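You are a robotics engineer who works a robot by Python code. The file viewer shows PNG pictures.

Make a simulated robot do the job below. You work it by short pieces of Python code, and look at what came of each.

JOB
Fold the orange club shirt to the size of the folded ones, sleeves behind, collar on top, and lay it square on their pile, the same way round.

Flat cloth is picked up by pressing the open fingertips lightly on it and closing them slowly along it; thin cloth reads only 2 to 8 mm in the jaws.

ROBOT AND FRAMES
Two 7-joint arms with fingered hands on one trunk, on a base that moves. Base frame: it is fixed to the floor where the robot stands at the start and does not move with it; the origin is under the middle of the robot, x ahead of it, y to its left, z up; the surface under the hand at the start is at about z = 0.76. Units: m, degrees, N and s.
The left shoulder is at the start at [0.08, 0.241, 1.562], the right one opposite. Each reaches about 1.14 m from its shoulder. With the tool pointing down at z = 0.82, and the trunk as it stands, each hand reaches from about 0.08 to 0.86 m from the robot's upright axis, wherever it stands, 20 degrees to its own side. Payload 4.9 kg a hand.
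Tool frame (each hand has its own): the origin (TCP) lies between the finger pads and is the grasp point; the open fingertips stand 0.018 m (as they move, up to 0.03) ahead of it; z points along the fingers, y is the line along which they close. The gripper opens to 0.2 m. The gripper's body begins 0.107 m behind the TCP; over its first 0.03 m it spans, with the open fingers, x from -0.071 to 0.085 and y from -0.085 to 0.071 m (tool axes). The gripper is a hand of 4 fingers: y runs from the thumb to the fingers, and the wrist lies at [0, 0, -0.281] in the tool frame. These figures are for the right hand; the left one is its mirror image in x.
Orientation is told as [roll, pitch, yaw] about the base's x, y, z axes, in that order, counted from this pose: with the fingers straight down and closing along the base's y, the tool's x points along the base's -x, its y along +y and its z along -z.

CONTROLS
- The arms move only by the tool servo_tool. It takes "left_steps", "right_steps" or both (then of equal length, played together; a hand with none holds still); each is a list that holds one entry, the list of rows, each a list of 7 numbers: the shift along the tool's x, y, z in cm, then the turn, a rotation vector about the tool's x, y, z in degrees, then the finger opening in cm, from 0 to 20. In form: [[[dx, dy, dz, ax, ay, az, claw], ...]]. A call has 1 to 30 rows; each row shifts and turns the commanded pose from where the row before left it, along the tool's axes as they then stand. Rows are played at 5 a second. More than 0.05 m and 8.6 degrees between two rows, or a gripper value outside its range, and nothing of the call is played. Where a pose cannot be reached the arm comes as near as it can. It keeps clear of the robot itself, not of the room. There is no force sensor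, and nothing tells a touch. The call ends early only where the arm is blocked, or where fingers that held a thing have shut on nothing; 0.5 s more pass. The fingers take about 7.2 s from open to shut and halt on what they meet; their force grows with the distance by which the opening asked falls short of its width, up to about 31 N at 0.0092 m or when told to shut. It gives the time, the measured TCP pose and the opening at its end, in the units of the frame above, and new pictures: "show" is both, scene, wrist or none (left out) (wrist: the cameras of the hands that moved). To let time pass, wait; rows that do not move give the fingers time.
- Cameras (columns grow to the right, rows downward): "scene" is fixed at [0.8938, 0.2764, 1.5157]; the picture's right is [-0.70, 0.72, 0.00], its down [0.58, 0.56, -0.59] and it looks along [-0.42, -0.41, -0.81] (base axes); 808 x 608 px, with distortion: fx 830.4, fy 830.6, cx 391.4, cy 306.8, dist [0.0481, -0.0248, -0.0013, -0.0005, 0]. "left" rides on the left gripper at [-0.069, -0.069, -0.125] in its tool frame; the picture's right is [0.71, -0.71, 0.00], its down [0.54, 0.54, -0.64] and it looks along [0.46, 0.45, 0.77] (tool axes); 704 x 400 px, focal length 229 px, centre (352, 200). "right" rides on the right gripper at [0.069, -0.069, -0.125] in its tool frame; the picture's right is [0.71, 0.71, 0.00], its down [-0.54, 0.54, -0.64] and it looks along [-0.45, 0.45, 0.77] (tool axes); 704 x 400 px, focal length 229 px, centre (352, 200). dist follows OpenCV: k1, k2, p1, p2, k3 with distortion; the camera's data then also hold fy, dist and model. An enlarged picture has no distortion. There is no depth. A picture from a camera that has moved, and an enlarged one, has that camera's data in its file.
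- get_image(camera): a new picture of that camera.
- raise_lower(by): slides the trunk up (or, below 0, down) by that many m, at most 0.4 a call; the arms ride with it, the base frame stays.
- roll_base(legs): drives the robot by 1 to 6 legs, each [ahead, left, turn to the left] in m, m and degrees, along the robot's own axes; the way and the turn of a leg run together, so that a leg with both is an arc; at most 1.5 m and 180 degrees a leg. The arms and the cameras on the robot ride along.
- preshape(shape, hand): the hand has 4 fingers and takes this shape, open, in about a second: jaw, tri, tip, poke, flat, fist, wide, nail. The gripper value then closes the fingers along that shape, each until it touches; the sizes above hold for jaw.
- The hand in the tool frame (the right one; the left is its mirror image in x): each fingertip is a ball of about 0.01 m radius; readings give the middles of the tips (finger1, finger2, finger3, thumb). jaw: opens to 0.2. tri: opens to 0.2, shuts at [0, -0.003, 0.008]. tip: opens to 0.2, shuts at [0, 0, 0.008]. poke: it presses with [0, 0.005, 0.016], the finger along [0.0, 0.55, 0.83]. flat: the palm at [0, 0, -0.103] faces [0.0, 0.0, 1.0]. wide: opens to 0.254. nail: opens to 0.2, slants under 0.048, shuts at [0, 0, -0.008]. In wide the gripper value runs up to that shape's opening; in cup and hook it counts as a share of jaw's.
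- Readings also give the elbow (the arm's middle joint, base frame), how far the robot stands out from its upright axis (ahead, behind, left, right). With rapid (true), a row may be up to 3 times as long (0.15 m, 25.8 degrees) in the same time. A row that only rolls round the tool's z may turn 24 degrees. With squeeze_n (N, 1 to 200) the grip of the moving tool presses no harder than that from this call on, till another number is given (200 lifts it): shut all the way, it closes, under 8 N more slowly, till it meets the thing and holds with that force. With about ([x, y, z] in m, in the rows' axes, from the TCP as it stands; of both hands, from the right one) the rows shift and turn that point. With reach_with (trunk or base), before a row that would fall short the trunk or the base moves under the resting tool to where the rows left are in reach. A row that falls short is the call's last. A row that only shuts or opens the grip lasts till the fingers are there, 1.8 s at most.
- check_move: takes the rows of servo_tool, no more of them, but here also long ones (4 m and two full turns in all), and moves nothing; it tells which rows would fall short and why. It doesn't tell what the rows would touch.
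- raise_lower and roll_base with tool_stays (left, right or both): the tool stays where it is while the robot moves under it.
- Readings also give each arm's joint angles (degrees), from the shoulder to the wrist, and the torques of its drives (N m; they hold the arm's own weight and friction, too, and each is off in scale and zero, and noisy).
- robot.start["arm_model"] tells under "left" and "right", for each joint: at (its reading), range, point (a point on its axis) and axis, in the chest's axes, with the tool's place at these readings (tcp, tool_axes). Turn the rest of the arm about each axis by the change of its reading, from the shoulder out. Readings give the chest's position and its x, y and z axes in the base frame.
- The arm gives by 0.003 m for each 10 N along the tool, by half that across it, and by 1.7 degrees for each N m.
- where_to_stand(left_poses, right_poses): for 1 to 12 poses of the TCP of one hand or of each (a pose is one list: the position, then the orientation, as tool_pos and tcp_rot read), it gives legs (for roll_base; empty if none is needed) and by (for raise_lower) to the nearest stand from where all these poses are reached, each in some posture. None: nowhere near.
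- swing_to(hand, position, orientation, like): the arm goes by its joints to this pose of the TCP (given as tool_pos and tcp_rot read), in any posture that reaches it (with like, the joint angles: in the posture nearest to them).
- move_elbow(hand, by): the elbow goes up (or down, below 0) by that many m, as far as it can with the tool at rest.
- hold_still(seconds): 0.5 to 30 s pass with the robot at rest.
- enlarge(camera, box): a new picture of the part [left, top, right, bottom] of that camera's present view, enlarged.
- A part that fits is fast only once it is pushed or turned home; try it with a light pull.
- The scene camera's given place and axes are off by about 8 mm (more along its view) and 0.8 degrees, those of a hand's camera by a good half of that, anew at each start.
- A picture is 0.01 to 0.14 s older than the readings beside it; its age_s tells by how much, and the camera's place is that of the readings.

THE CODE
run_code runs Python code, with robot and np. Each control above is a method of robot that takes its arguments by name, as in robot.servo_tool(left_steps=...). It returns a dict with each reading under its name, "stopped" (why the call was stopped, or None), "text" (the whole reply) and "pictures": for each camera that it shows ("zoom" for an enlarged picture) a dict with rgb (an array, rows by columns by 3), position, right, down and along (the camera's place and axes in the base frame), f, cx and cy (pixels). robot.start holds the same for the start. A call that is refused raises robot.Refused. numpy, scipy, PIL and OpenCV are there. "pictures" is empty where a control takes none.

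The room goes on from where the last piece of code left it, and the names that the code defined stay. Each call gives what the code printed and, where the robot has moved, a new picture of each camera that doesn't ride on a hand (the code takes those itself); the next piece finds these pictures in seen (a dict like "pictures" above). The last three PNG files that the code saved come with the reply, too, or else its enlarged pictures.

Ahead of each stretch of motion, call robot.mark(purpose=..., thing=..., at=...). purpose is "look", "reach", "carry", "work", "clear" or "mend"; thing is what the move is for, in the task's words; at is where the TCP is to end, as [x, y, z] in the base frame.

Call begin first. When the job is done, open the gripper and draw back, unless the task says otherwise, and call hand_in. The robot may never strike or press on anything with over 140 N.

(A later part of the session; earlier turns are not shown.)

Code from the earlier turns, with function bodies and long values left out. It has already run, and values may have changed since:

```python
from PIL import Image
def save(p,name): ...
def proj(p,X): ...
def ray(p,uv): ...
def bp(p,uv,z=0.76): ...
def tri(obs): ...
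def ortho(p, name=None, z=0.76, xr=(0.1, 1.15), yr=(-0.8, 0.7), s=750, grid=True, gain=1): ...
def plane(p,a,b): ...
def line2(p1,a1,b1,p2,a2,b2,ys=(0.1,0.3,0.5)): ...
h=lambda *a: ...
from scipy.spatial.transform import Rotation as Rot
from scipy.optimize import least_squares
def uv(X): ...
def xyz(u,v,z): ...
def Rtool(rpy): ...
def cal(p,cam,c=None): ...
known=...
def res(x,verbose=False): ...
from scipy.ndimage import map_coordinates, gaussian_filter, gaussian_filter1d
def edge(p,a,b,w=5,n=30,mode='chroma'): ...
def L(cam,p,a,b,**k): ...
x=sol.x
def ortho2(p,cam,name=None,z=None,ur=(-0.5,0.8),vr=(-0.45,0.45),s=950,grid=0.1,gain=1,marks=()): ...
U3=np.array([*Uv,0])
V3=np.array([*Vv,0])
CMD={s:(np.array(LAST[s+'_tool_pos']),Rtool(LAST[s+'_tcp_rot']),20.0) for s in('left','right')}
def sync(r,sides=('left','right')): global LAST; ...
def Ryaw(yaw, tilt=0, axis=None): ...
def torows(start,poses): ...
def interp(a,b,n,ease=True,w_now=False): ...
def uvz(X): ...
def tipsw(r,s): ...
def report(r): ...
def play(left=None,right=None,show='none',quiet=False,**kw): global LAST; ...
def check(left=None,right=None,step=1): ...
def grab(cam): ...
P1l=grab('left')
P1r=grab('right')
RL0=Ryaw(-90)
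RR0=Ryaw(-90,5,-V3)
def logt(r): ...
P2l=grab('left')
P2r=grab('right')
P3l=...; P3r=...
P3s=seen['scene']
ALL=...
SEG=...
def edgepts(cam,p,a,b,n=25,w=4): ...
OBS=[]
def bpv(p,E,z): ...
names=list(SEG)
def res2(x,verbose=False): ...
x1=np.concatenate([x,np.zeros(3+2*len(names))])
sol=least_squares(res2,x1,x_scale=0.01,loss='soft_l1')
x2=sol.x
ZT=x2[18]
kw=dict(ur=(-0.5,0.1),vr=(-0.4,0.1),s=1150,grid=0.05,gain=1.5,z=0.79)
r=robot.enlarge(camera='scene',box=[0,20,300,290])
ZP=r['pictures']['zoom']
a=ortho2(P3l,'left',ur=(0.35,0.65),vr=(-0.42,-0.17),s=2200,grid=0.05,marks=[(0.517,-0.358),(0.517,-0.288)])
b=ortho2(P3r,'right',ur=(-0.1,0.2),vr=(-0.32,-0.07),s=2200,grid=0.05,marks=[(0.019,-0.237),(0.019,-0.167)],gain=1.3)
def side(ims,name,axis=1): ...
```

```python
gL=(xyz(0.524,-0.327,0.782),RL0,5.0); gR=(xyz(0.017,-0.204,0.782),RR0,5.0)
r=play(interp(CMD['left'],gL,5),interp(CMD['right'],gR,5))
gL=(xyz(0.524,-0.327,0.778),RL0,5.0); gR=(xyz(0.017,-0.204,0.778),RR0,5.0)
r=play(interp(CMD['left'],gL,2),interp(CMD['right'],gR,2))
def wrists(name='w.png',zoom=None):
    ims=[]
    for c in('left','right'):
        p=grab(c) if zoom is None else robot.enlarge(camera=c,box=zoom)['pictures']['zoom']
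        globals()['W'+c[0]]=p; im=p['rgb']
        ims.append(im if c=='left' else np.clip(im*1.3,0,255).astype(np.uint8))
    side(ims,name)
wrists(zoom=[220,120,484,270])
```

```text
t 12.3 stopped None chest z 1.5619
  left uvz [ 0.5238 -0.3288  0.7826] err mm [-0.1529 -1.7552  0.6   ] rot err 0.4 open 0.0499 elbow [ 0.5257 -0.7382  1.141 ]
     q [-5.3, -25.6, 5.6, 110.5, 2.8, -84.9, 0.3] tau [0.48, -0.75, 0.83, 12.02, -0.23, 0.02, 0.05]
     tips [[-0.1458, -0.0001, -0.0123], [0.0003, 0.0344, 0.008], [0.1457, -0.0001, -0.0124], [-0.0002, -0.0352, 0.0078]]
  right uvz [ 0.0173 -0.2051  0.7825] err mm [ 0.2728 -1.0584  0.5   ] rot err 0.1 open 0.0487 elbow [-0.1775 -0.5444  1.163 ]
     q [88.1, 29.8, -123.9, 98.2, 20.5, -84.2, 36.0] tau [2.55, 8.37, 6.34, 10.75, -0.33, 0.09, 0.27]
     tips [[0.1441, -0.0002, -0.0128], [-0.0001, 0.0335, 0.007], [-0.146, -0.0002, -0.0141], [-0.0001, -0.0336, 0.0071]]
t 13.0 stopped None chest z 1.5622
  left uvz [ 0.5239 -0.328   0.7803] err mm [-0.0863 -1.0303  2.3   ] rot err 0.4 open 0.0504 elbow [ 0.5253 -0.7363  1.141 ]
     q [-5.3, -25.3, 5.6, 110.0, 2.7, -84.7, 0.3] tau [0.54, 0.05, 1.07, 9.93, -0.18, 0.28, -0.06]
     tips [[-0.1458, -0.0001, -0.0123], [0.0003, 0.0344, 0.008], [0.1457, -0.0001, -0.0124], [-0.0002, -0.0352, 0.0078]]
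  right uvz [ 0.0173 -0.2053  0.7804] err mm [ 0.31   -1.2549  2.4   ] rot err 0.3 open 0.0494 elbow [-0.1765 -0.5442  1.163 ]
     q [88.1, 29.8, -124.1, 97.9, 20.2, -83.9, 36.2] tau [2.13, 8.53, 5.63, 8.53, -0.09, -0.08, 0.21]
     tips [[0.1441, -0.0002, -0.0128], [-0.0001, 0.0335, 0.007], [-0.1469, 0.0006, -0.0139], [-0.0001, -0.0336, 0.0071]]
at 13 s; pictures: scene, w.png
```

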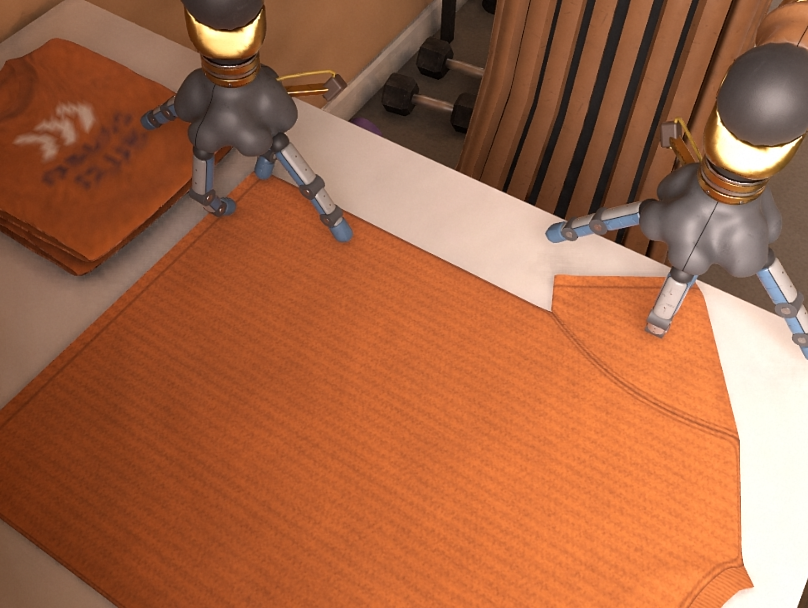

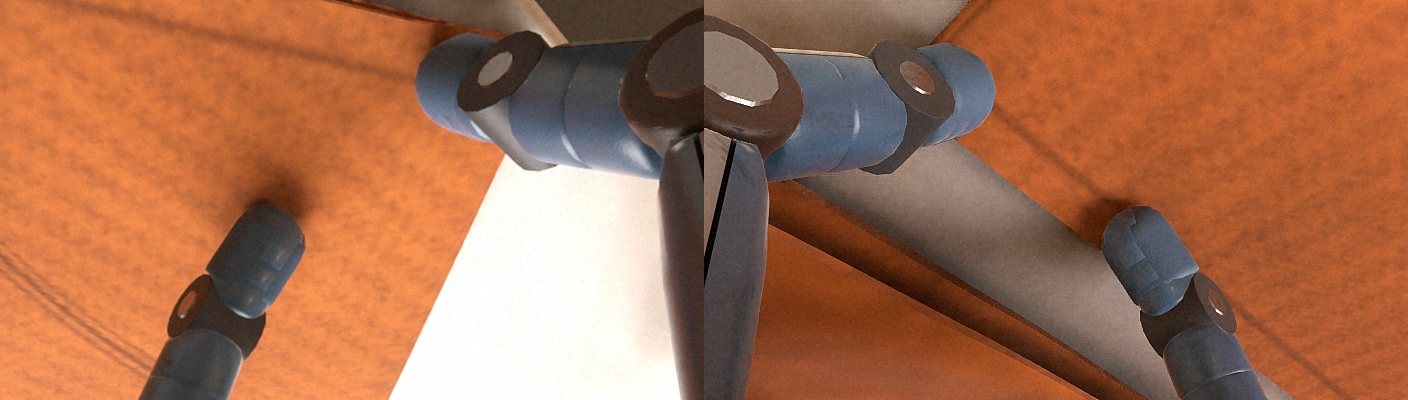

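```python
def withw(s,w): return (CMD[s][0],CMD[s][1],w)
def closerows(s,n=11,extra=3,shift=np.zeros(3)):
    g=(CMD[s][0]+shift,CMD[s][1],0.0); return interp(CMD[s],g,n,ease=False)+[g]*extra
r=play(closerows('left'),closerows('right'))
wrists(zoom=[220,120,484,270])
```

```text
STOPPED time_s: 16.0
left_tool_pos: [0.2986, 0.136, 0.7795]
left_tcp_rot: [0.1, -0.3, -79.1]
left_opening: 0.0348
left_shape: tip
left_fingertips: [[-0.1458, -0.0001, -0.0123], [-0.0001, 0.0247, 0.0082], [0.1453, 0.0, -0.0121], [-0.0001, -0.0262, 0.0068]]
left_joint angles: [-5.3, -25.4, 5.6, 110.0, 2.7, -84.4, 0.4]
left_joint torques: [0.28, -0.17, 0.72, 10.62, -0.24, 0.02, 0.03]
left_elbow: [-0.104, 0.062, 1.141]
right_tool_pos: [0.5131, -0.3381, 0.7805]
right_tcp_rot: [0.0, -5.8, -79.3]
right_opening: 0.0338
right_shape: tip
right_fingertips: [[0.1471, 0.0001, -0.0137], [-0.0002, 0.0247, 0.0084], [-0.1435, 0.0009, -0.0127], [-0.0003, -0.027, 0.0071]]
right_joint angles: [87.6, 29.6, -123.8, 97.8, 19.8, -84.5, 36.4]
right_joint torques: [1.84, 7.51, 6.78, 9.42, -0.37, 0.11, 0.26]
right_elbow: [0.217, -0.59, 1.162]
left joints allow a turn about the tool's z of: [240.0, -60.0]
right joints allow a turn about the tool's z of: [150.0, -260.0]
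trunk travel left (down, up): [-0.58, 0.26]
robot x, y, heading: [0.0195, -0.1792, 10.6]
stands out: [0.54, 0.3, 0.42, 0.53]
chest position: [0.0185, -0.1802, 1.5619]
chest axes: [[0.9832, 0.1827, -0.0013], [-0.1827, 0.9832, 0.0005], [0.0014, -0.0002, 1.0]]
stopped in row 4 (left hand): the held thing left the tool; the commanded pose is now the measured one
t 16.0 stopped stopped in row 4 (left hand): the held thing left the tool; the commanded pose is now the measured one chest z 1.5619
  left uvz [ 0.5235 -0.3279  0.7795] err mm [-0.5165 -0.908   1.5   ] rot err 0.4 open 0.0348 elbow [ 0.5255 -0.7372  1.141 ]
     q [-5.3, -25.4, 5.6, 110.0, 2.7, -84.4, 0.4] tau [0.28, -0.17, 0.72, 10.62, -0.24, 0.02, 0.03]
     tips [[-0.1458, -0.0001, -0.0123], [-0.0001, 0.0247, 0.0082], [0.1453, 0.0, -0.0121], [-0.0001, -0.0262, 0.0068]]
  right uvz [ 0.0178 -0.2052  0.7805] err mm [ 0.8013 -1.1621  2.5   ] rot err 0.8 open 0.0338 elbow [-0.1747 -0.5429  1.162 ]
     q [87.6, 29.6, -123.8, 97.8, 19.8, -84.5, 36.4] tau [1.84, 7.51, 6.78, 9.42, -0.37, 0.11, 0.26]
     tips [[0.1471, 0.0001, -0.0137], [-0.0002, 0.0247, 0.0084], [-0.1435, 0.0009, -0.0127], [-0.0003, -0.027, 0.0071]]
at 16 s; pictures: scene, w.png
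```

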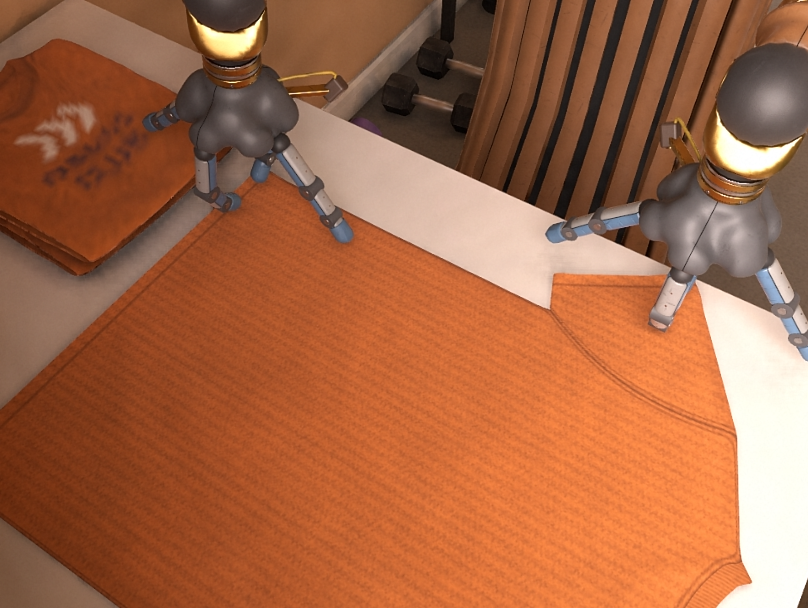

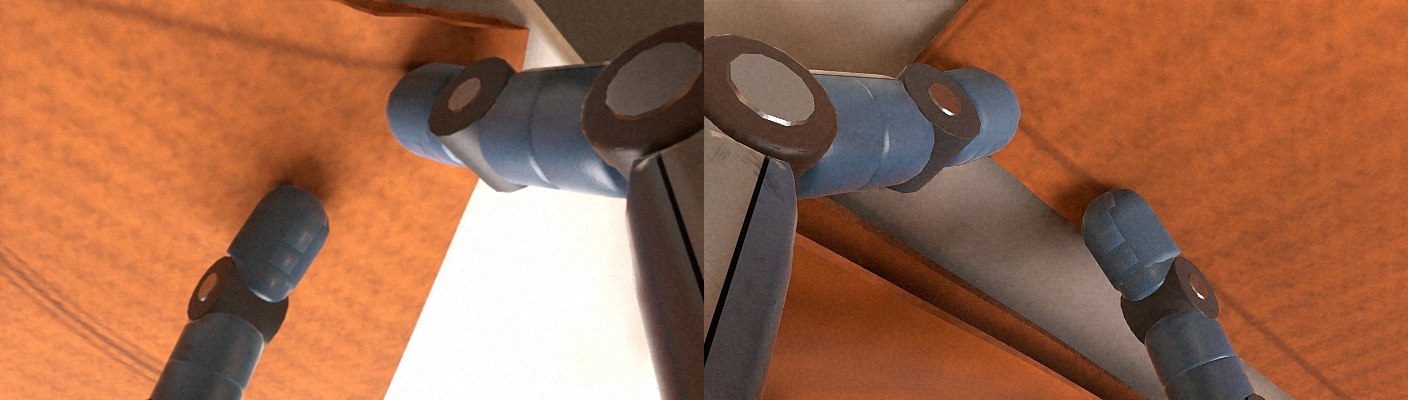

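```python
sync(r); CMD['left']=withw('left',3.4); CMD['right']=withw('right',3.4)
a=ortho2(Wl,'left',ur=(0.44,0.6),vr=(-0.41,-0.25),s=4000,grid=0.02,marks=[tuple(uv(t)) for t in tipsw(r,'left')[[1,3]]])
b=ortho2(Wr,'right',ur=(-0.04,0.12),vr=(-0.28,-0.12),s=4000,grid=0.02,marks=[tuple(uv(t)) for t in tipsw(r,'right')[[1,3]]],gain=1.3)
side([a,b],'o.png')
z1=robot.enlarge(camera='scene',box=[170,120,330,240])['pictures']['zoom']; z2=robot.enlarge(camera='scene',box=[580,240,740,360])['pictures']['zoom']
side([z1['rgb'],z2['rgb']],'z.png')
```

```text
at 16 s; pictures: o.png, z.png
```

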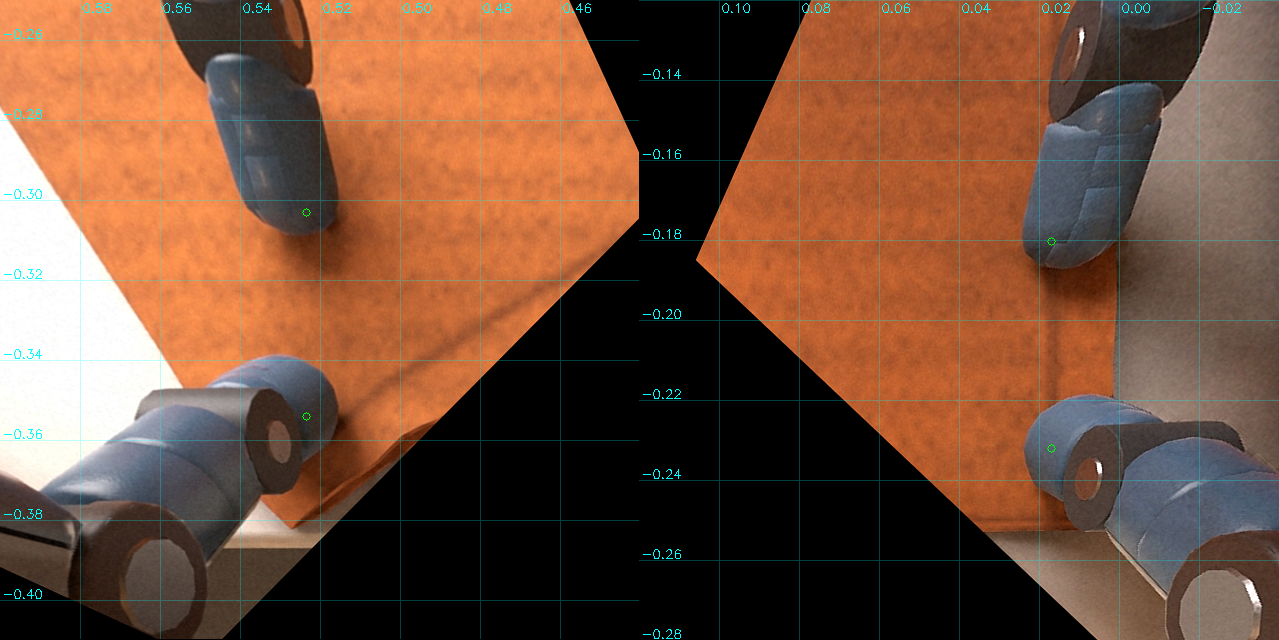

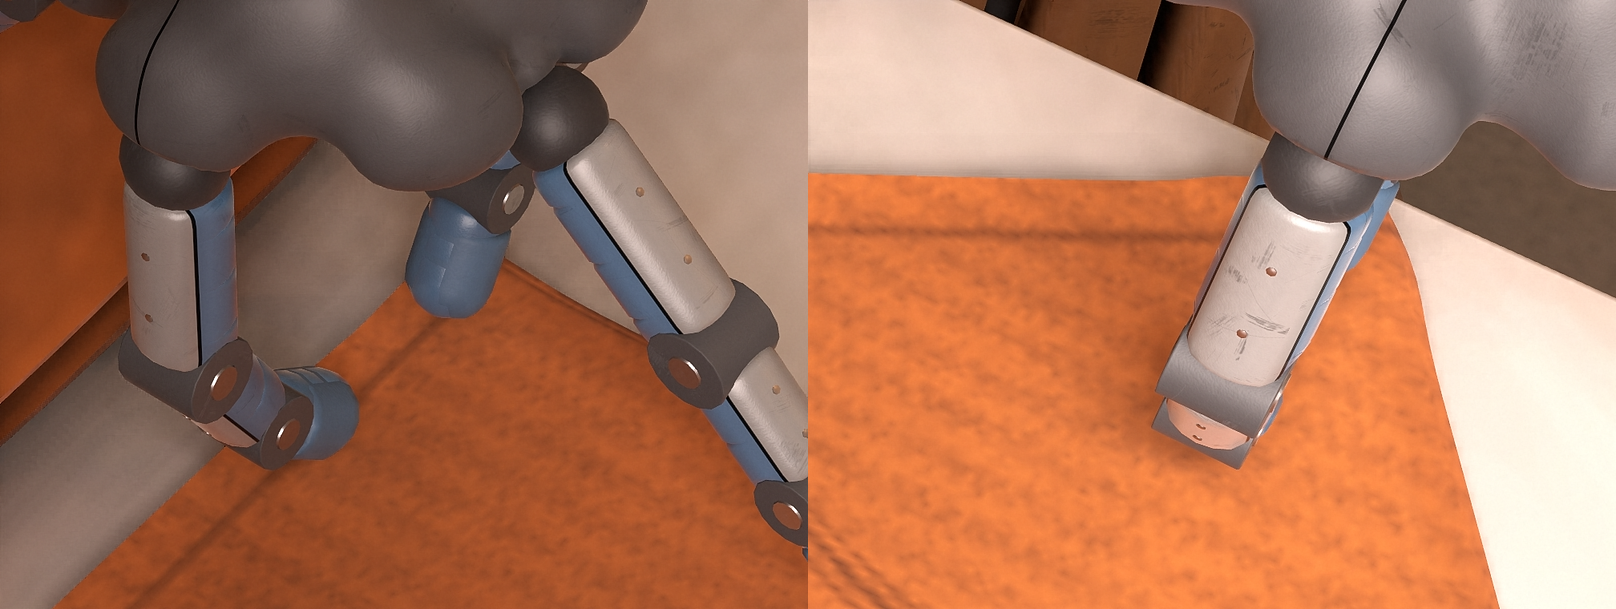

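```python
gL=(xyz(0.524,-0.327,0.7775),RL0,0.0); gR=(xyz(0.017,-0.204,0.7775),RR0,0.0)
r=play([gL]*8,[gR]*8)
if r['stopped']: sync(r)
wrists(zoom=[220,120,484,270])
```

```text
t 18.1 stopped None chest z 1.562
  left uvz [ 0.5238 -0.3276  0.7799] err mm [-0.1606 -0.6372  2.4   ] rot err 0.3 open 0.0324 elbow [ 0.5253 -0.7363  1.14  ]
     q [-5.3, -25.3, 5.7, 109.9, 2.8, -84.6, 0.2] tau [0.42, -1.09, 1.15, 9.05, -0.3, 0.33, -0.03]
     tips [[-0.1458, -0.0001, -0.0123], [-0.0006, 0.0267, 0.0082], [0.1453, 0.0, -0.0121], [-0.0006, -0.0246, 0.0083]]
  right uvz [ 0.0177 -0.2046  0.7801] err mm [ 0.6899 -0.5725  2.6   ] rot err 0.2 open 0.0331 elbow [-0.1757 -0.5431  1.162 ]
     q [87.8, 29.6, -123.8, 97.6, 20.2, -83.9, 36.2] tau [2.76, 8.36, 5.14, 7.37, -0.09, 0.54, 0.22]
     tips [[0.1458, 0.0002, -0.0127], [-0.0002, 0.0247, 0.0084], [-0.1463, 0.0001, -0.0129], [-0.0001, -0.0251, 0.0085]]
at 18 s; pictures: scene, w.png
```

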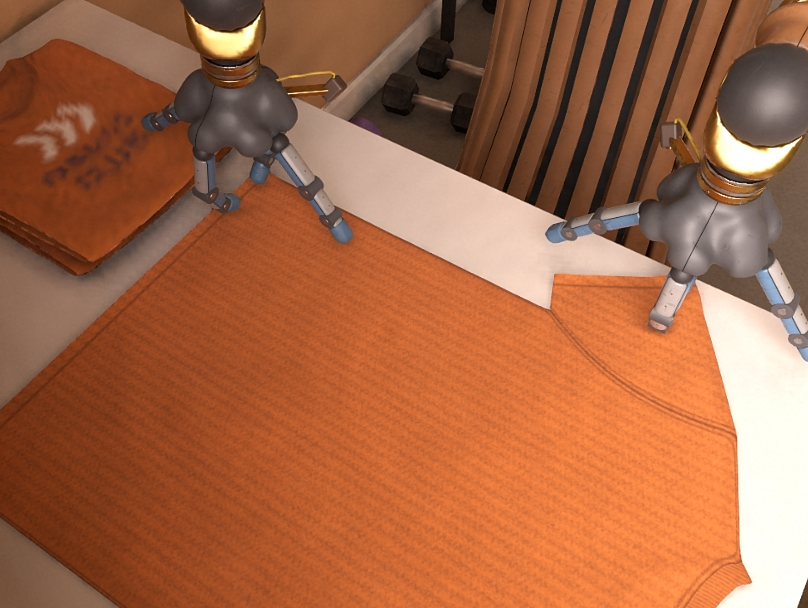

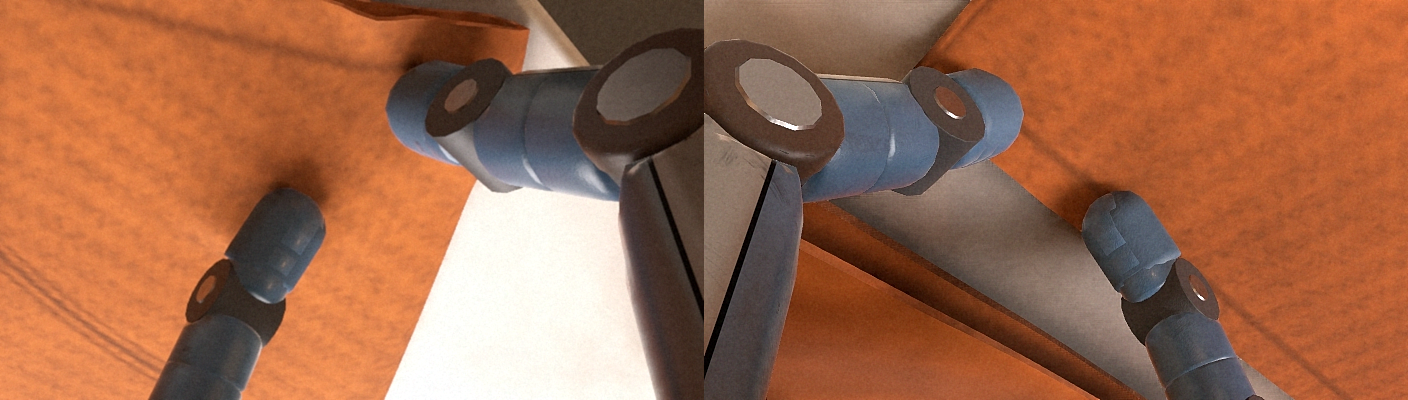

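```python
def brief(r):
    print('t',r['time_s'],r['stopped'],*['| %s z %.4f open %.4f tau4 %.2f'%(s[0],r[s+'_tool_pos'][2],r[s+'_opening'],r[s+'_joint torques'][3]) for s in('left','right')])
for z in (0.7788,0.7798):
    gL=(xyz(0.524,-0.327,z),RL0,0.0); gR=(xyz(0.017,-0.204,z),RR0,0.0)
    r=play([gL]*4,[gR]*4,quiet=True); brief(r)
    if r['stopped']: sync(r); break
    if min(r['left_opening'],r['right_opening'])<0.028: break
report(r)
wrists(zoom=[220,120,484,270])
```

```text
t 19.1 None | l z 0.7802 open 0.0326 tau4 10.36 | r z 0.7806 open 0.0322 tau4 7.92
t 20.4 None | l z 0.7808 open 0.0307 tau4 10.25 | r z 0.7812 open 0.0314 tau4 8.52
t 20.4 stopped None chest z 1.5619
  left uvz [ 0.5241 -0.3273  0.7808] err mm [ 0.0785 -0.2867  1.    ] rot err 0.4 open 0.0307 elbow [ 0.5253 -0.7363  1.14  ]
     q [-5.3, -25.4, 5.7, 110.1, 2.8, -84.7, 0.3] tau [0.55, -1.61, 1.03, 10.25, -0.22, -0.06, -0.04]
     tips [[-0.1458, -0.0001, -0.0123], [0.0007, 0.026, 0.0097], [0.1453, 0.0, -0.0121], [-0.0006, -0.0262, 0.0077]]
  right uvz [ 0.0165 -0.2039  0.7812] err mm [-0.4598  0.1262  1.4   ] rot err 0.2 open 0.0314 elbow [-0.1767 -0.5433  1.163 ]
     q [88.0, 29.8, -123.7, 97.9, 20.4, -83.9, 36.0] tau [1.52, 7.21, 5.85, 8.52, -0.09, 0.27, 0.23]
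     tips [[0.1458, 0.0002, -0.0127], [0.0003, 0.0262, 0.0089], [-0.1451, 0.0008, -0.0123], [-0.0002, -0.0264, 0.0081]]
at 20 s; pictures: scene, w.png
```

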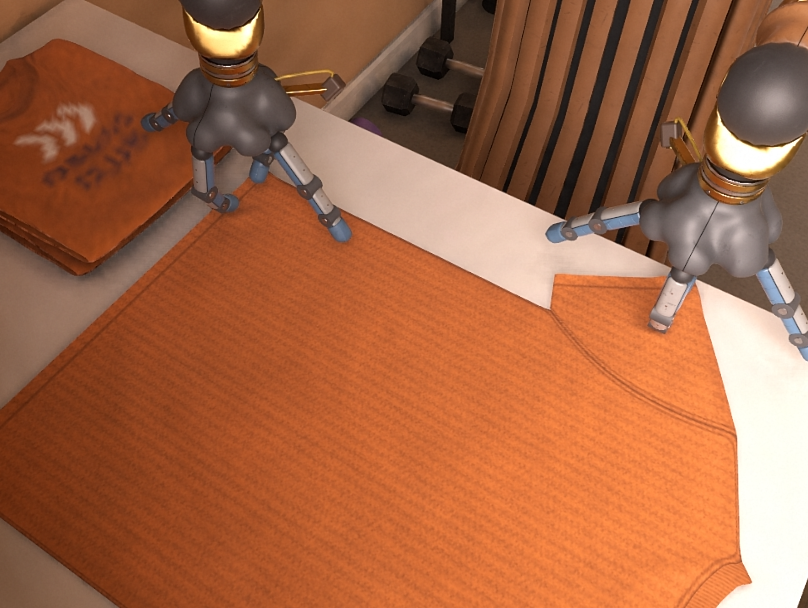

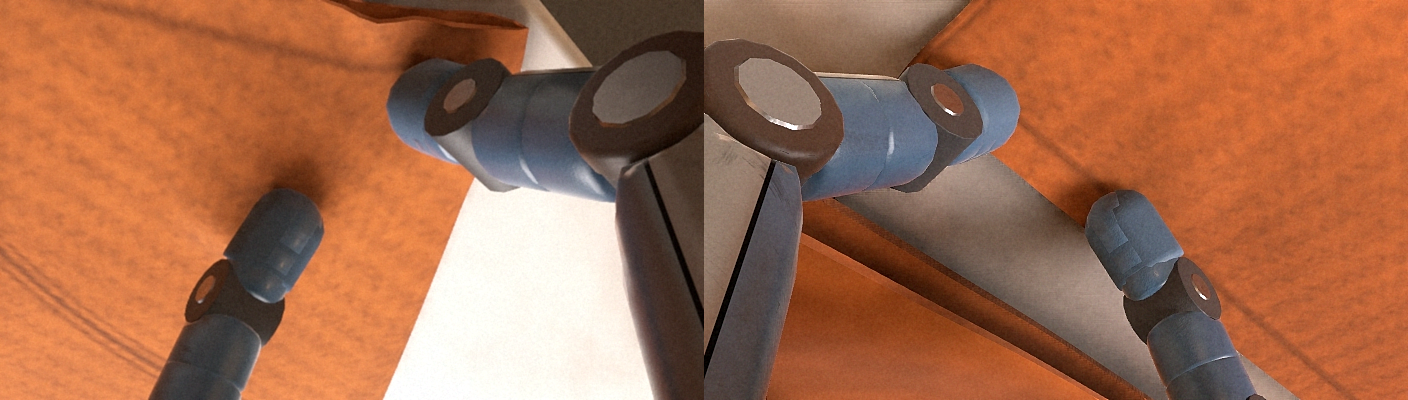

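```python
for z in (0.7810,0.7820,0.783):
    gL=(xyz(0.524,-0.327,z),RL0,0.0); gR=(xyz(0.017,-0.204,z),RR0,0.0)
    r=play([gL]*3,[gR]*3,quiet=True); brief(r)
    if r['stopped']: sync(r); break
    if min(r['left_opening'],r['right_opening'])<0.026: break
report(r)
wrists(zoom=[220,120,484,270])
```

```text
t 22.3 None | l z 0.7808 open 0.0319 tau4 11.32 | r z 0.7813 open 0.0314 tau4 10.04
t 23.4 None | l z 0.7808 open 0.0319 tau4 11.52 | r z 0.7813 open 0.0336 tau4 10.13
t 24.5 None | l z 0.7821 open 0.0331 tau4 11.84 | r z 0.7822 open 0.0317 tau4 10.40
t 24.5 stopped None chest z 1.5619
  left uvz [ 0.5243 -0.3267  0.7821] err mm [ 0.2804  0.2603 -0.9   ] rot err 0.3 open 0.0331 elbow [ 0.5253 -0.7363  1.14  ]
     q [-5.3, -25.4, 5.7, 110.3, 2.7, -84.9, 0.2] tau [0.55, 0.08, 1.12, 11.84, -0.07, 0.12, -0.02]
     tips [[-0.1458, -0.0001, -0.0123], [-0.0001, 0.0256, 0.0081], [0.1453, 0.0, -0.0121], [0.0, -0.0263, 0.0077]]
  right uvz [ 0.0167 -0.2042  0.7822] err mm [-0.3059 -0.1501 -0.8   ] rot err 0.2 open 0.0317 elbow [-0.1775 -0.5444  1.163 ]
     q [88.1, 29.9, -123.9, 98.1, 20.6, -83.9, 36.0] tau [2.3, 7.42, 6.41, 10.4, -0.09, 0.13, 0.23]
     tips [[0.1458, 0.0002, -0.0127], [0.0, 0.026, 0.0078], [-0.1459, -0.0004, -0.0141], [-0.0002, -0.0264, 0.0081]]
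at 25 s; pictures: scene, w.png
```

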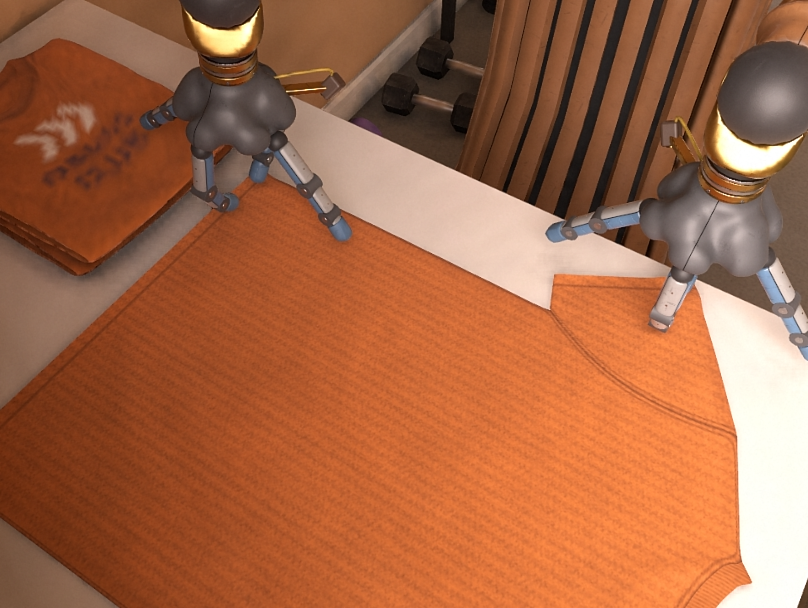

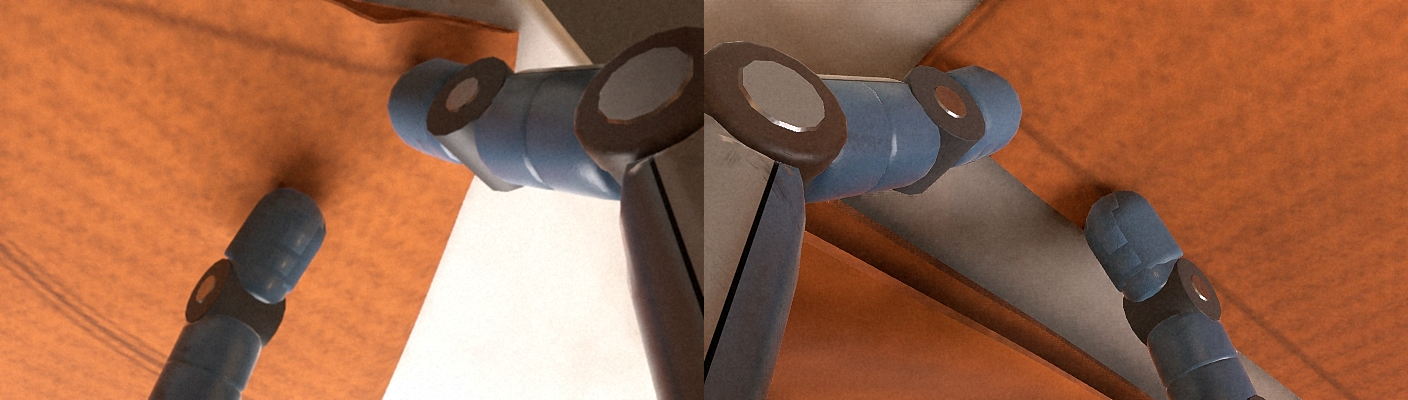

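```python
robot.mark(purpose='mend',thing='stalled pinch on the orange shirt',at=list(xyz(0.524,-0.327,0.789)))
gL=(xyz(0.524,-0.327,0.789),RL0,0.0); gR=(xyz(0.017,-0.204,0.789),RR0,0.0)
r=play(interp(CMD['left'],gL,3),interp(CMD['right'],gR,3)); print(r['text'][-400:])
if r['stopped']: sync(r)
wrists(zoom=[220,120,484,270])
```

```text
t 25.5 stopped None chest z 1.5619
  left uvz [ 0.5242 -0.3268  0.7875] err mm [ 0.1822  0.2417 -1.5   ] rot err 0.4 open 0.0331 elbow [ 0.5255 -0.7372  1.141 ]
     q [-5.3, -25.5, 5.7, 111.2, 2.8, -85.5, 0.3] tau [0.65, -0.75, 1.09, 11.73, -0.05, -0.04, -0.06]
     tips [[-0.1458, -0.0001, -0.0123], [-0.0001, 0.0256, 0.0081], [0.1453, 0.0, -0.0121], [0.0, -0.0263, 0.0077]]
  right uvz [ 0.0167 -0.2038  0.7876] err mm [-0.2633  0.1633 -1.4   ] rot err 0.2 open 0.0317 elbow [-0.1795 -0.5448  1.164 ]
     q [88.2, 30.2, -123.7, 98.9, 20.9, -84.6, 36.1] tau [2.26, 8.31, 6.34, 10.98, -0.22, 0.04, 0.19]
     tips [[0.1458, 0.0002, -0.0127], [0.0, 0.026, 0.0078], [-0.1457, 0.0003, -0.0129], [-0.0002, -0.0264, 0.0081]]
 -0.595, 1.164]
left joints allow a turn about the tool's z of: [240.0, -60.0]
right joints allow a turn about the tool's z of: [150.0, -260.0]
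trunk travel left (down, up): [-0.58, 0.26]
robot x, y, heading: [0.0195, -0.1792, 10.6]
stands out: [0.54, 0.3, 0.42, 0.54]
chest position: [0.019, -0.1801, 1.5619]
chest axes: [[0.9832, 0.1827, -0.0017], [-0.1827, 0.9832, 0.0005], [0.0017, -0.0002, 1.0]]
at 26 s; pictures: scene, w.png
```

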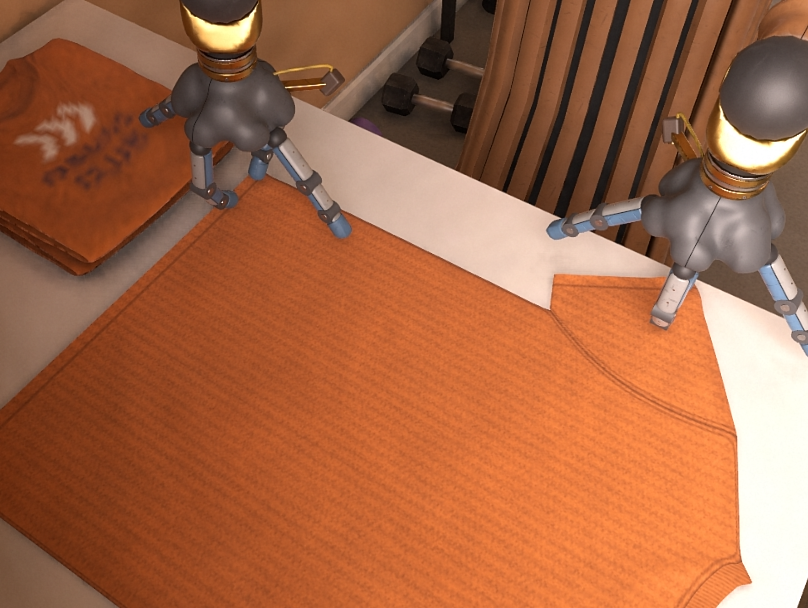

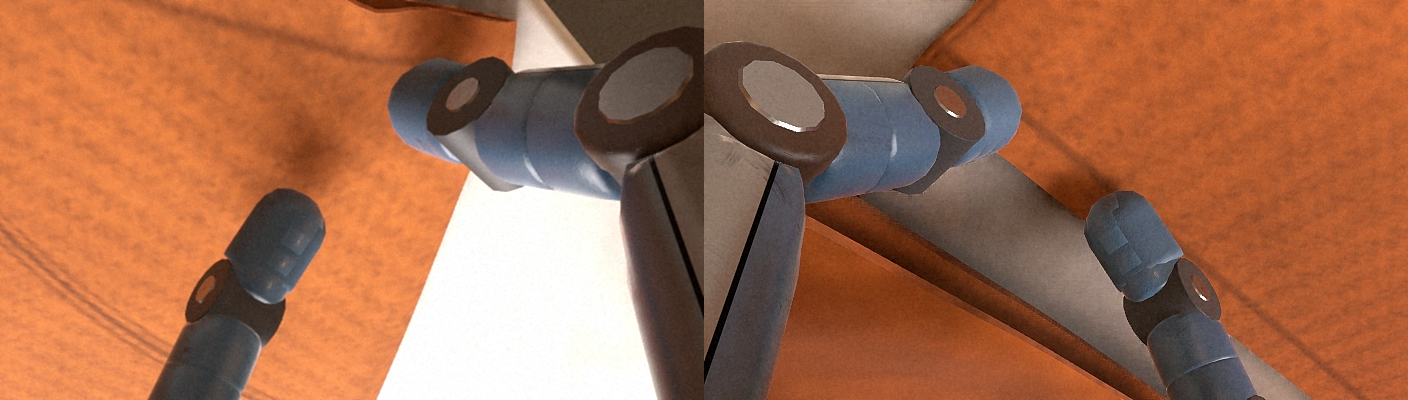

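```python
a_L=(xyz(0.521,-0.320,0.787),RL0,7.0); a_R=(xyz(0.018,-0.202,0.787),RR0,6.0)
gL=(xyz(0.521,-0.320,0.778),RL0,7.0); gR=(xyz(0.018,-0.202,0.779),RR0,6.0)
r=play(interp(CMD['left'],a_L,6,w_now=True)+interp(a_L,gL,3),interp(CMD['right'],a_R,6,w_now=True)+interp(a_R,gR,3),quiet=True); brief(r)
robot.mark(purpose='reach',thing='near sleeve and near hem corner of the orange shirt',at=list(gL[0]))
if not r['stopped']:
    r=play([withw('left',0.0)]*6,[withw('right',0.0)]*6)
if r['stopped']: sync(r)
wrists(zoom=[220,120,484,270])
```

```text
t 31.0 None | l z 0.7798 open 0.0706 tau4 8.77 | r z 0.7802 open 0.0593 tau4 9.39
t 35.6 stopped None chest z 1.562
  left uvz [ 0.5209 -0.3187  0.78  ] err mm [-0.0664  1.2783  2.    ] rot err 0.4 open 0.0019 elbow [ 0.5238 -0.7284  1.137 ]
     q [-5.4, -24.3, 5.4, 109.3, 2.5, -84.9, 0.6] tau [0.62, -2.43, 0.94, 8.22, -0.23, -0.23, -0.01]
     tips [[-0.1159, -0.0003, 0.0056], [0.0001, 0.0109, 0.0074], [0.1227, 0.0001, 0.0032], [0.0003, -0.0104, 0.0079]]
  right uvz [ 0.0176 -0.2017  0.7819] err mm [-0.437   0.2531  2.9   ] rot err 0.2 open 0.0 elbow [-0.1759 -0.5421  1.162 ]
     q [87.6, 29.7, -123.3, 97.7, 20.5, -83.9, 35.9] tau [2.09, 7.83, 4.79, 7.83, 0.14, 0.31, 0.19]
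     tips [[0.1281, -0.0005, -0.0003], [-0.0019, 0.0141, 0.0094], [-0.1417, -0.0002, -0.0101], [0.0001, -0.006, 0.0098]]
at 36 s; pictures: scene, w.png
```

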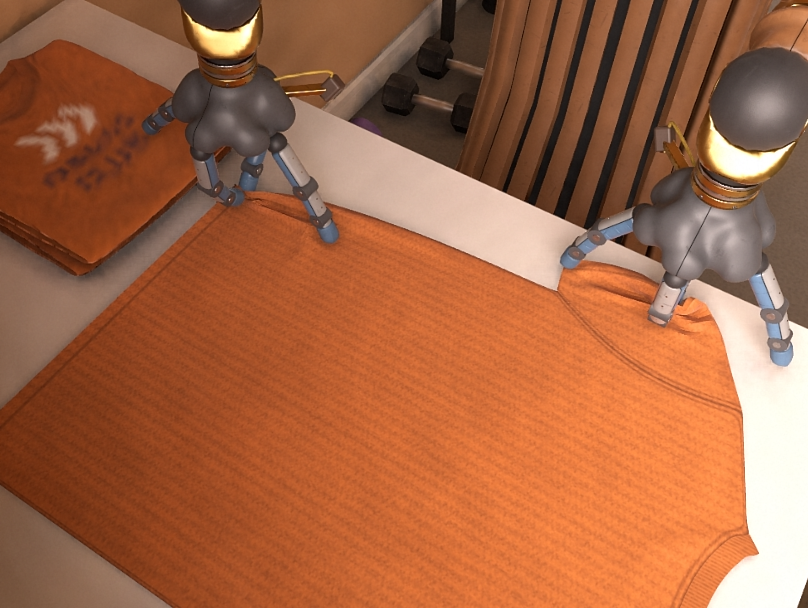

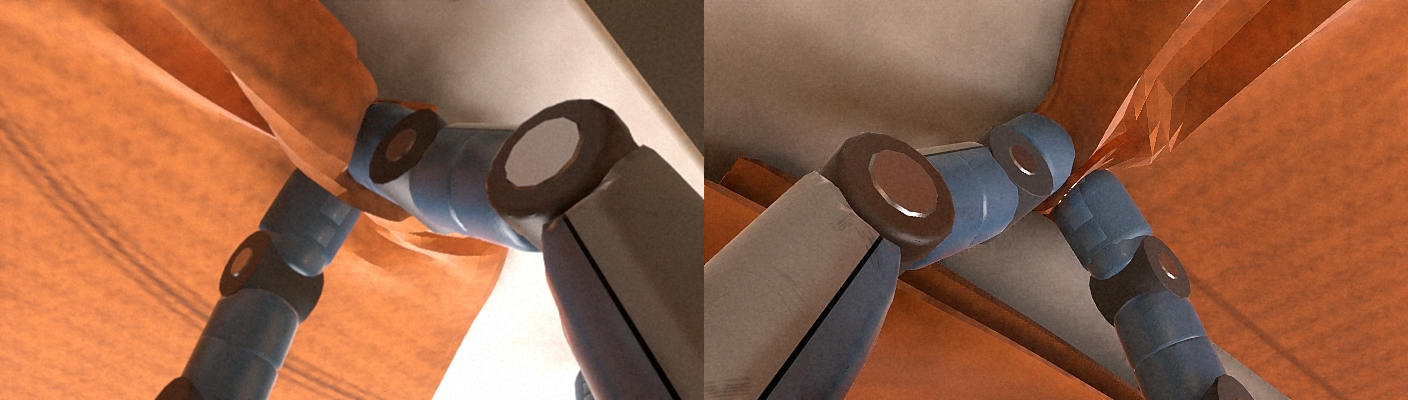

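```python
robot.mark(purpose='work',thing='orange shirt: draw it in line with the pile',at=list(xyz(0.521,-0.36,0.81)))
gL=(xyz(0.521,-0.325,0.795),RL0,0.0); gR=(xyz(0.018,-0.207,0.795),RR0,0.0)
g2L=(xyz(0.521,-0.36,0.81),RL0,0.0); g2R=(xyz(0.018,-0.242,0.81),RR0,0.0)
r=play(interp(CMD['left'],gL,3,ease=False)+interp(gL,g2L,4,ease=False),interp(CMD['right'],gR,3,ease=False)+interp(gR,g2R,4,ease=False))
if r['stopped']: sync(r)
wrists(zoom=[180,90,524,290])
ortho2(grab('scene'),'scene','o.png',ur=(-0.1,0.8),vr=(-0.45,0.3),s=1100,grid=0.05);
```

```text
t 37.7 stopped None chest z 1.5618
  left uvz [ 0.5216 -0.3593  0.8092] err mm [ 0.5802  0.6927 -0.8   ] rot err 0.2 open 0.0019 elbow [ 0.5267 -0.7706  1.154 ]
     q [-5.2, -30.1, 4.8, 116.8, 2.3, -86.8, 1.2] tau [0.56, -3.53, 1.12, 12.15, -0.18, -0.17, -0.07]
     tips [[-0.1159, -0.0003, 0.0056], [0.0, 0.01, 0.0083], [0.1157, -0.0005, 0.0067], [0.0003, -0.0104, 0.0079]]
  right uvz [ 0.0177 -0.242   0.8088] err mm [-0.2576 -0.0138 -1.2   ] rot err 0.2 open 0.0 elbow [-0.2163 -0.5548  1.184 ]
     q [90.2, 35.9, -130.8, 106.3, 22.9, -85.1, 42.9] tau [2.09, 9.3, 7.26, 11.1, -0.17, -0.11, 0.28]
     tips [[0.118, 0.0008, 0.0068], [-0.0007, 0.0142, 0.0083], [-0.1164, -0.0003, 0.0072], [0.0001, -0.006, 0.0098]]
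at 38 s; pictures: scene, w.png, o.png
```

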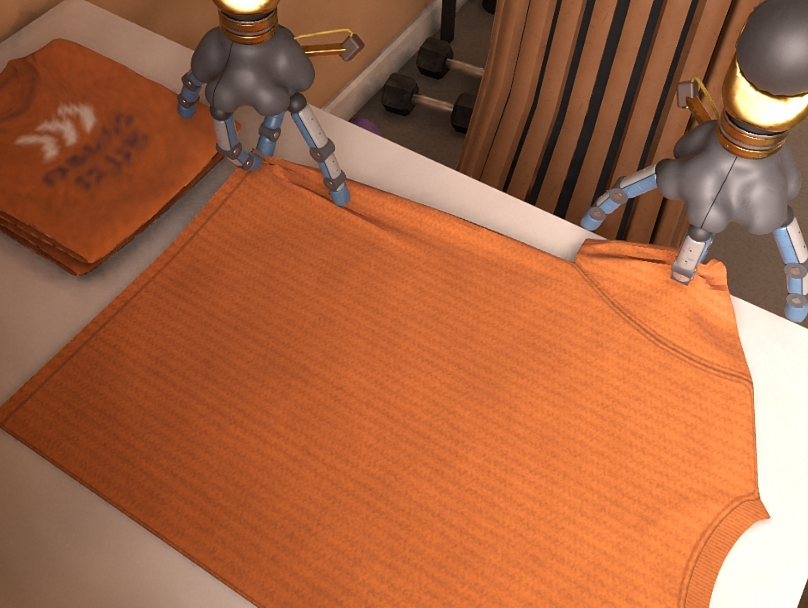

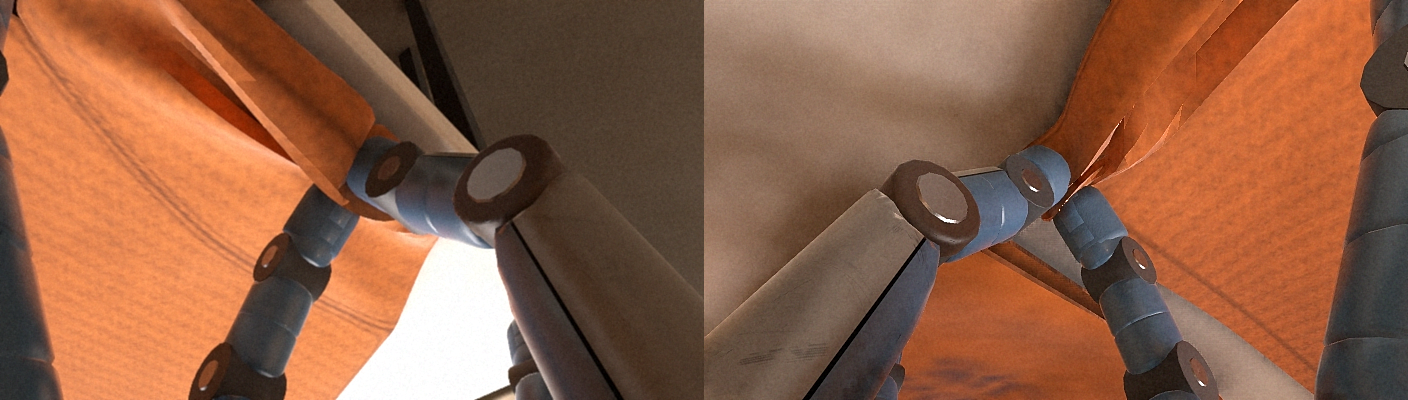

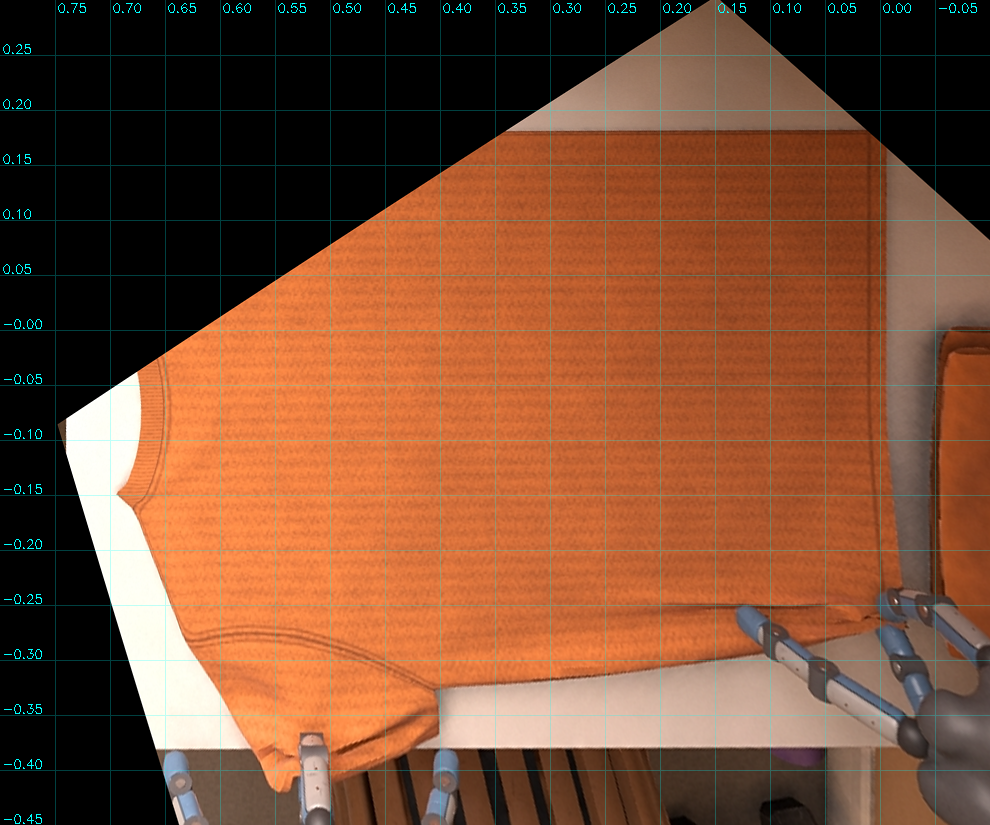

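```python
robot.mark(purpose='work',thing='orange shirt: draw it in line with the pile',at=list(xyz(0.523,-0.424,0.812)))
gL=(xyz(0.523,-0.424,0.812),RL0,0.0); gR=(xyz(0.018,-0.314,0.812),RR0,0.0)
r=play(interp(CMD['left'],gL,7),interp(CMD['right'],gR,7))
if r['stopped']: sync(r)
wrists()
ortho2(grab('scene'),'scene','o.png',ur=(-0.1,0.8),vr=(-0.5,0.25),s=1100,grid=0.05);
```

```text
t 39.7 stopped None chest z 1.5615
  left uvz [ 0.5234 -0.4241  0.8111] err mm [ 0.4402 -0.0883 -0.9   ] rot err 0.2 open 0.0019 elbow [ 0.5306 -0.8289  1.186 ]
     q [-4.7, -38.6, 4.2, 121.1, 2.5, -82.6, 1.4] tau [0.28, -6.54, 1.37, 11.27, -0.23, -0.2, -0.01]
     tips [[-0.1159, -0.0003, 0.0056], [0.0, 0.01, 0.0083], [0.1157, -0.0005, 0.0067], [0.0003, -0.0104, 0.0079]]
  right uvz [ 0.0175 -0.3141  0.8107] err mm [-0.476  -0.1078 -1.3   ] rot err 0.3 open 0.0 elbow [-0.2673 -0.5594  1.221 ]
     q [89.9, 44.8, -142.0, 113.4, 23.4, -80.6, 55.2] tau [1.94, 11.54, 6.76, 10.86, -0.11, -0.11, 0.22]
     tips [[0.118, 0.0008, 0.0068], [-0.0007, 0.0142, 0.0083], [-0.1164, -0.0003, 0.0072], [0.0001, -0.006, 0.0098]]
at 40 s; pictures: scene, w.png, o.png
```

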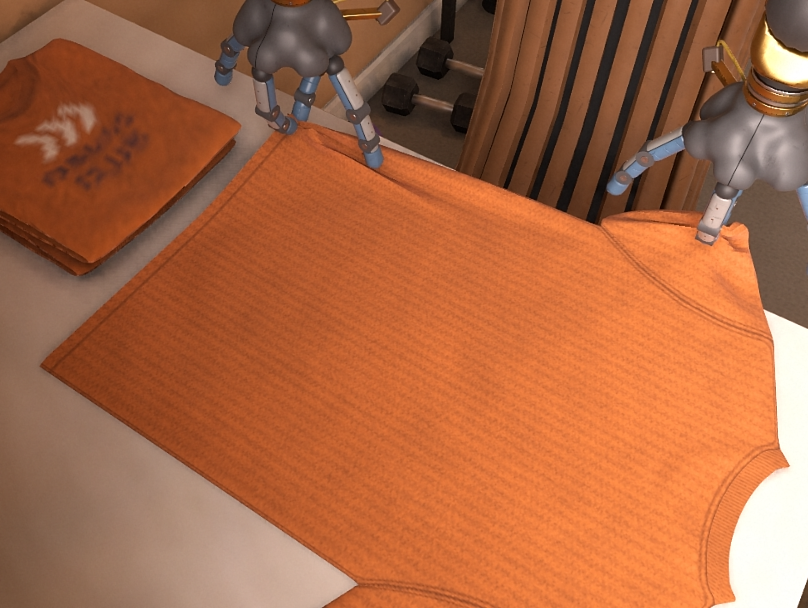

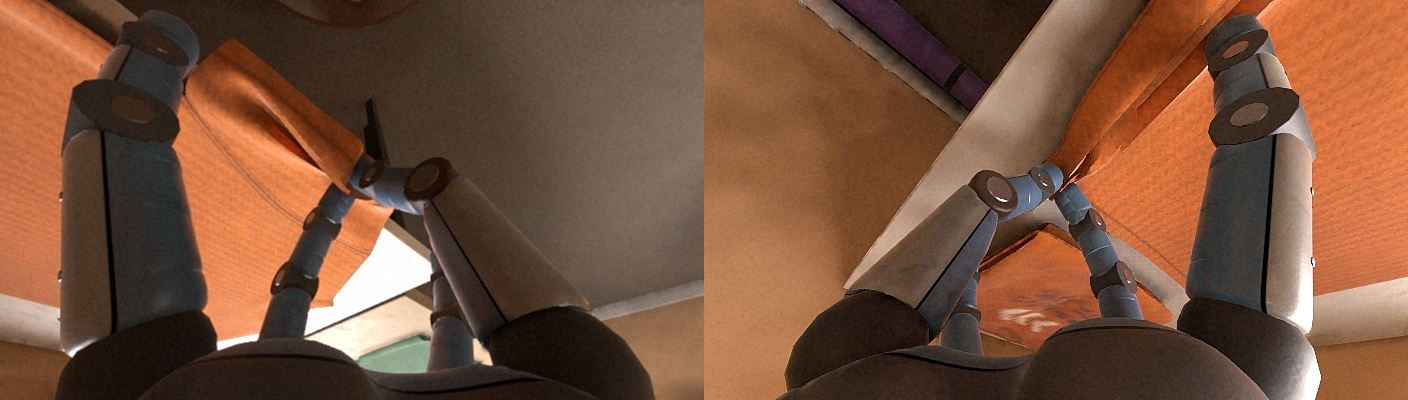

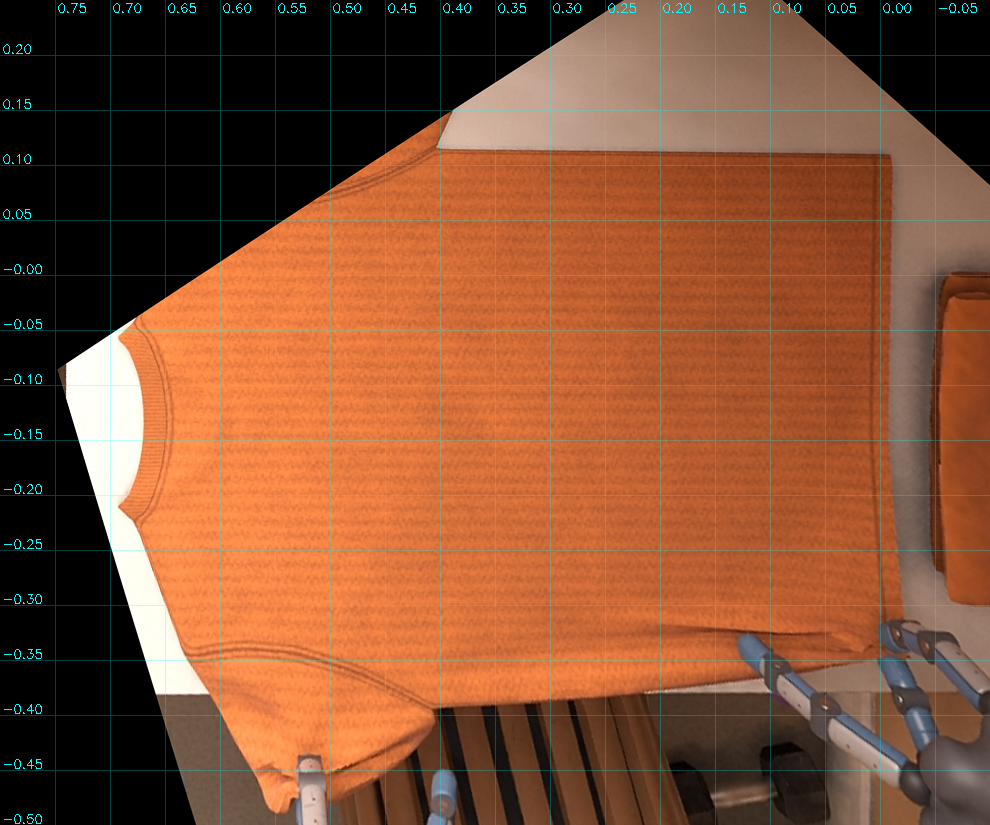

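```python
def tiltU(R,deg): return Rot.from_rotvec(np.radians(deg)*U3).as_matrix()@R
def spline(keys,n,ease=True):
    # keys: list of (t,u,v,z,...) -> n samples
    from scipy.interpolate import PchipInterpolator, CubicSpline
    K=np.array(keys,float); f=CubicSpline(K[:,0],K[:,1:],bc_type='natural'); t=np.arange(1,n+1)/n
    if ease: t=0.5*t+0.5*(3*t*t-2*t**3)
    return f(K[0,0]+t*(K[-1,0]-K[0,0]))
kL=[(0,0.523,-0.424,0.812,0),(0.25,0.523,-0.372,0.882,8),(0.5,0.523,-0.275,0.915,22),(0.75,0.523,-0.175,0.885,36),(1,0.523,-0.125,0.818,42)]
kR=[(0,0.018,-0.314,0.812,0),(0.25,0.018,-0.300,0.826,10),(0.5,0.018,-0.268,0.838,26),(0.75,0.018,-0.238,0.834,42),(1,0.018,-0.226,0.820,50)]
PL=[(xyz(*k[:3]),tiltU(RL0,k[3]),0.0) for k in spline(kL,24)]
PR=[(xyz(*k[:3]),tiltU(RR0,k[3]),0.0) for k in spline(kR,24)]
print(-PL[-1][1][:,2]@V3)
check(PL,PR);
```

```text
0.6691306063588581
left hand would fall short: row 14, 15, 16, 17, 18, 19, 20, 21, 22, 23, 24 (row 14: joint 1, 6 at its end (1 is at the shoulder); short by 0.008 m and 1.0 degrees; another posture of the arm reaches the last pose; with reach_with the robot looks for a place from which the rows are in reach)
left fingertips at the last pose, as now bent (base frame): [[0.515, 0.059, 0.813], [0.5, 0.174, 0.805], [0.473, 0.286, 0.813], [0.485, 0.171, 0.818]]
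right fingertips at the last pose, as now bent (base frame): [[0.459, -0.229, 0.809], [0.496, -0.343, 0.803], [0.518, -0.456, 0.821], [0.482, -0.345, 0.818]]
at 40 s; pictures: scene
```

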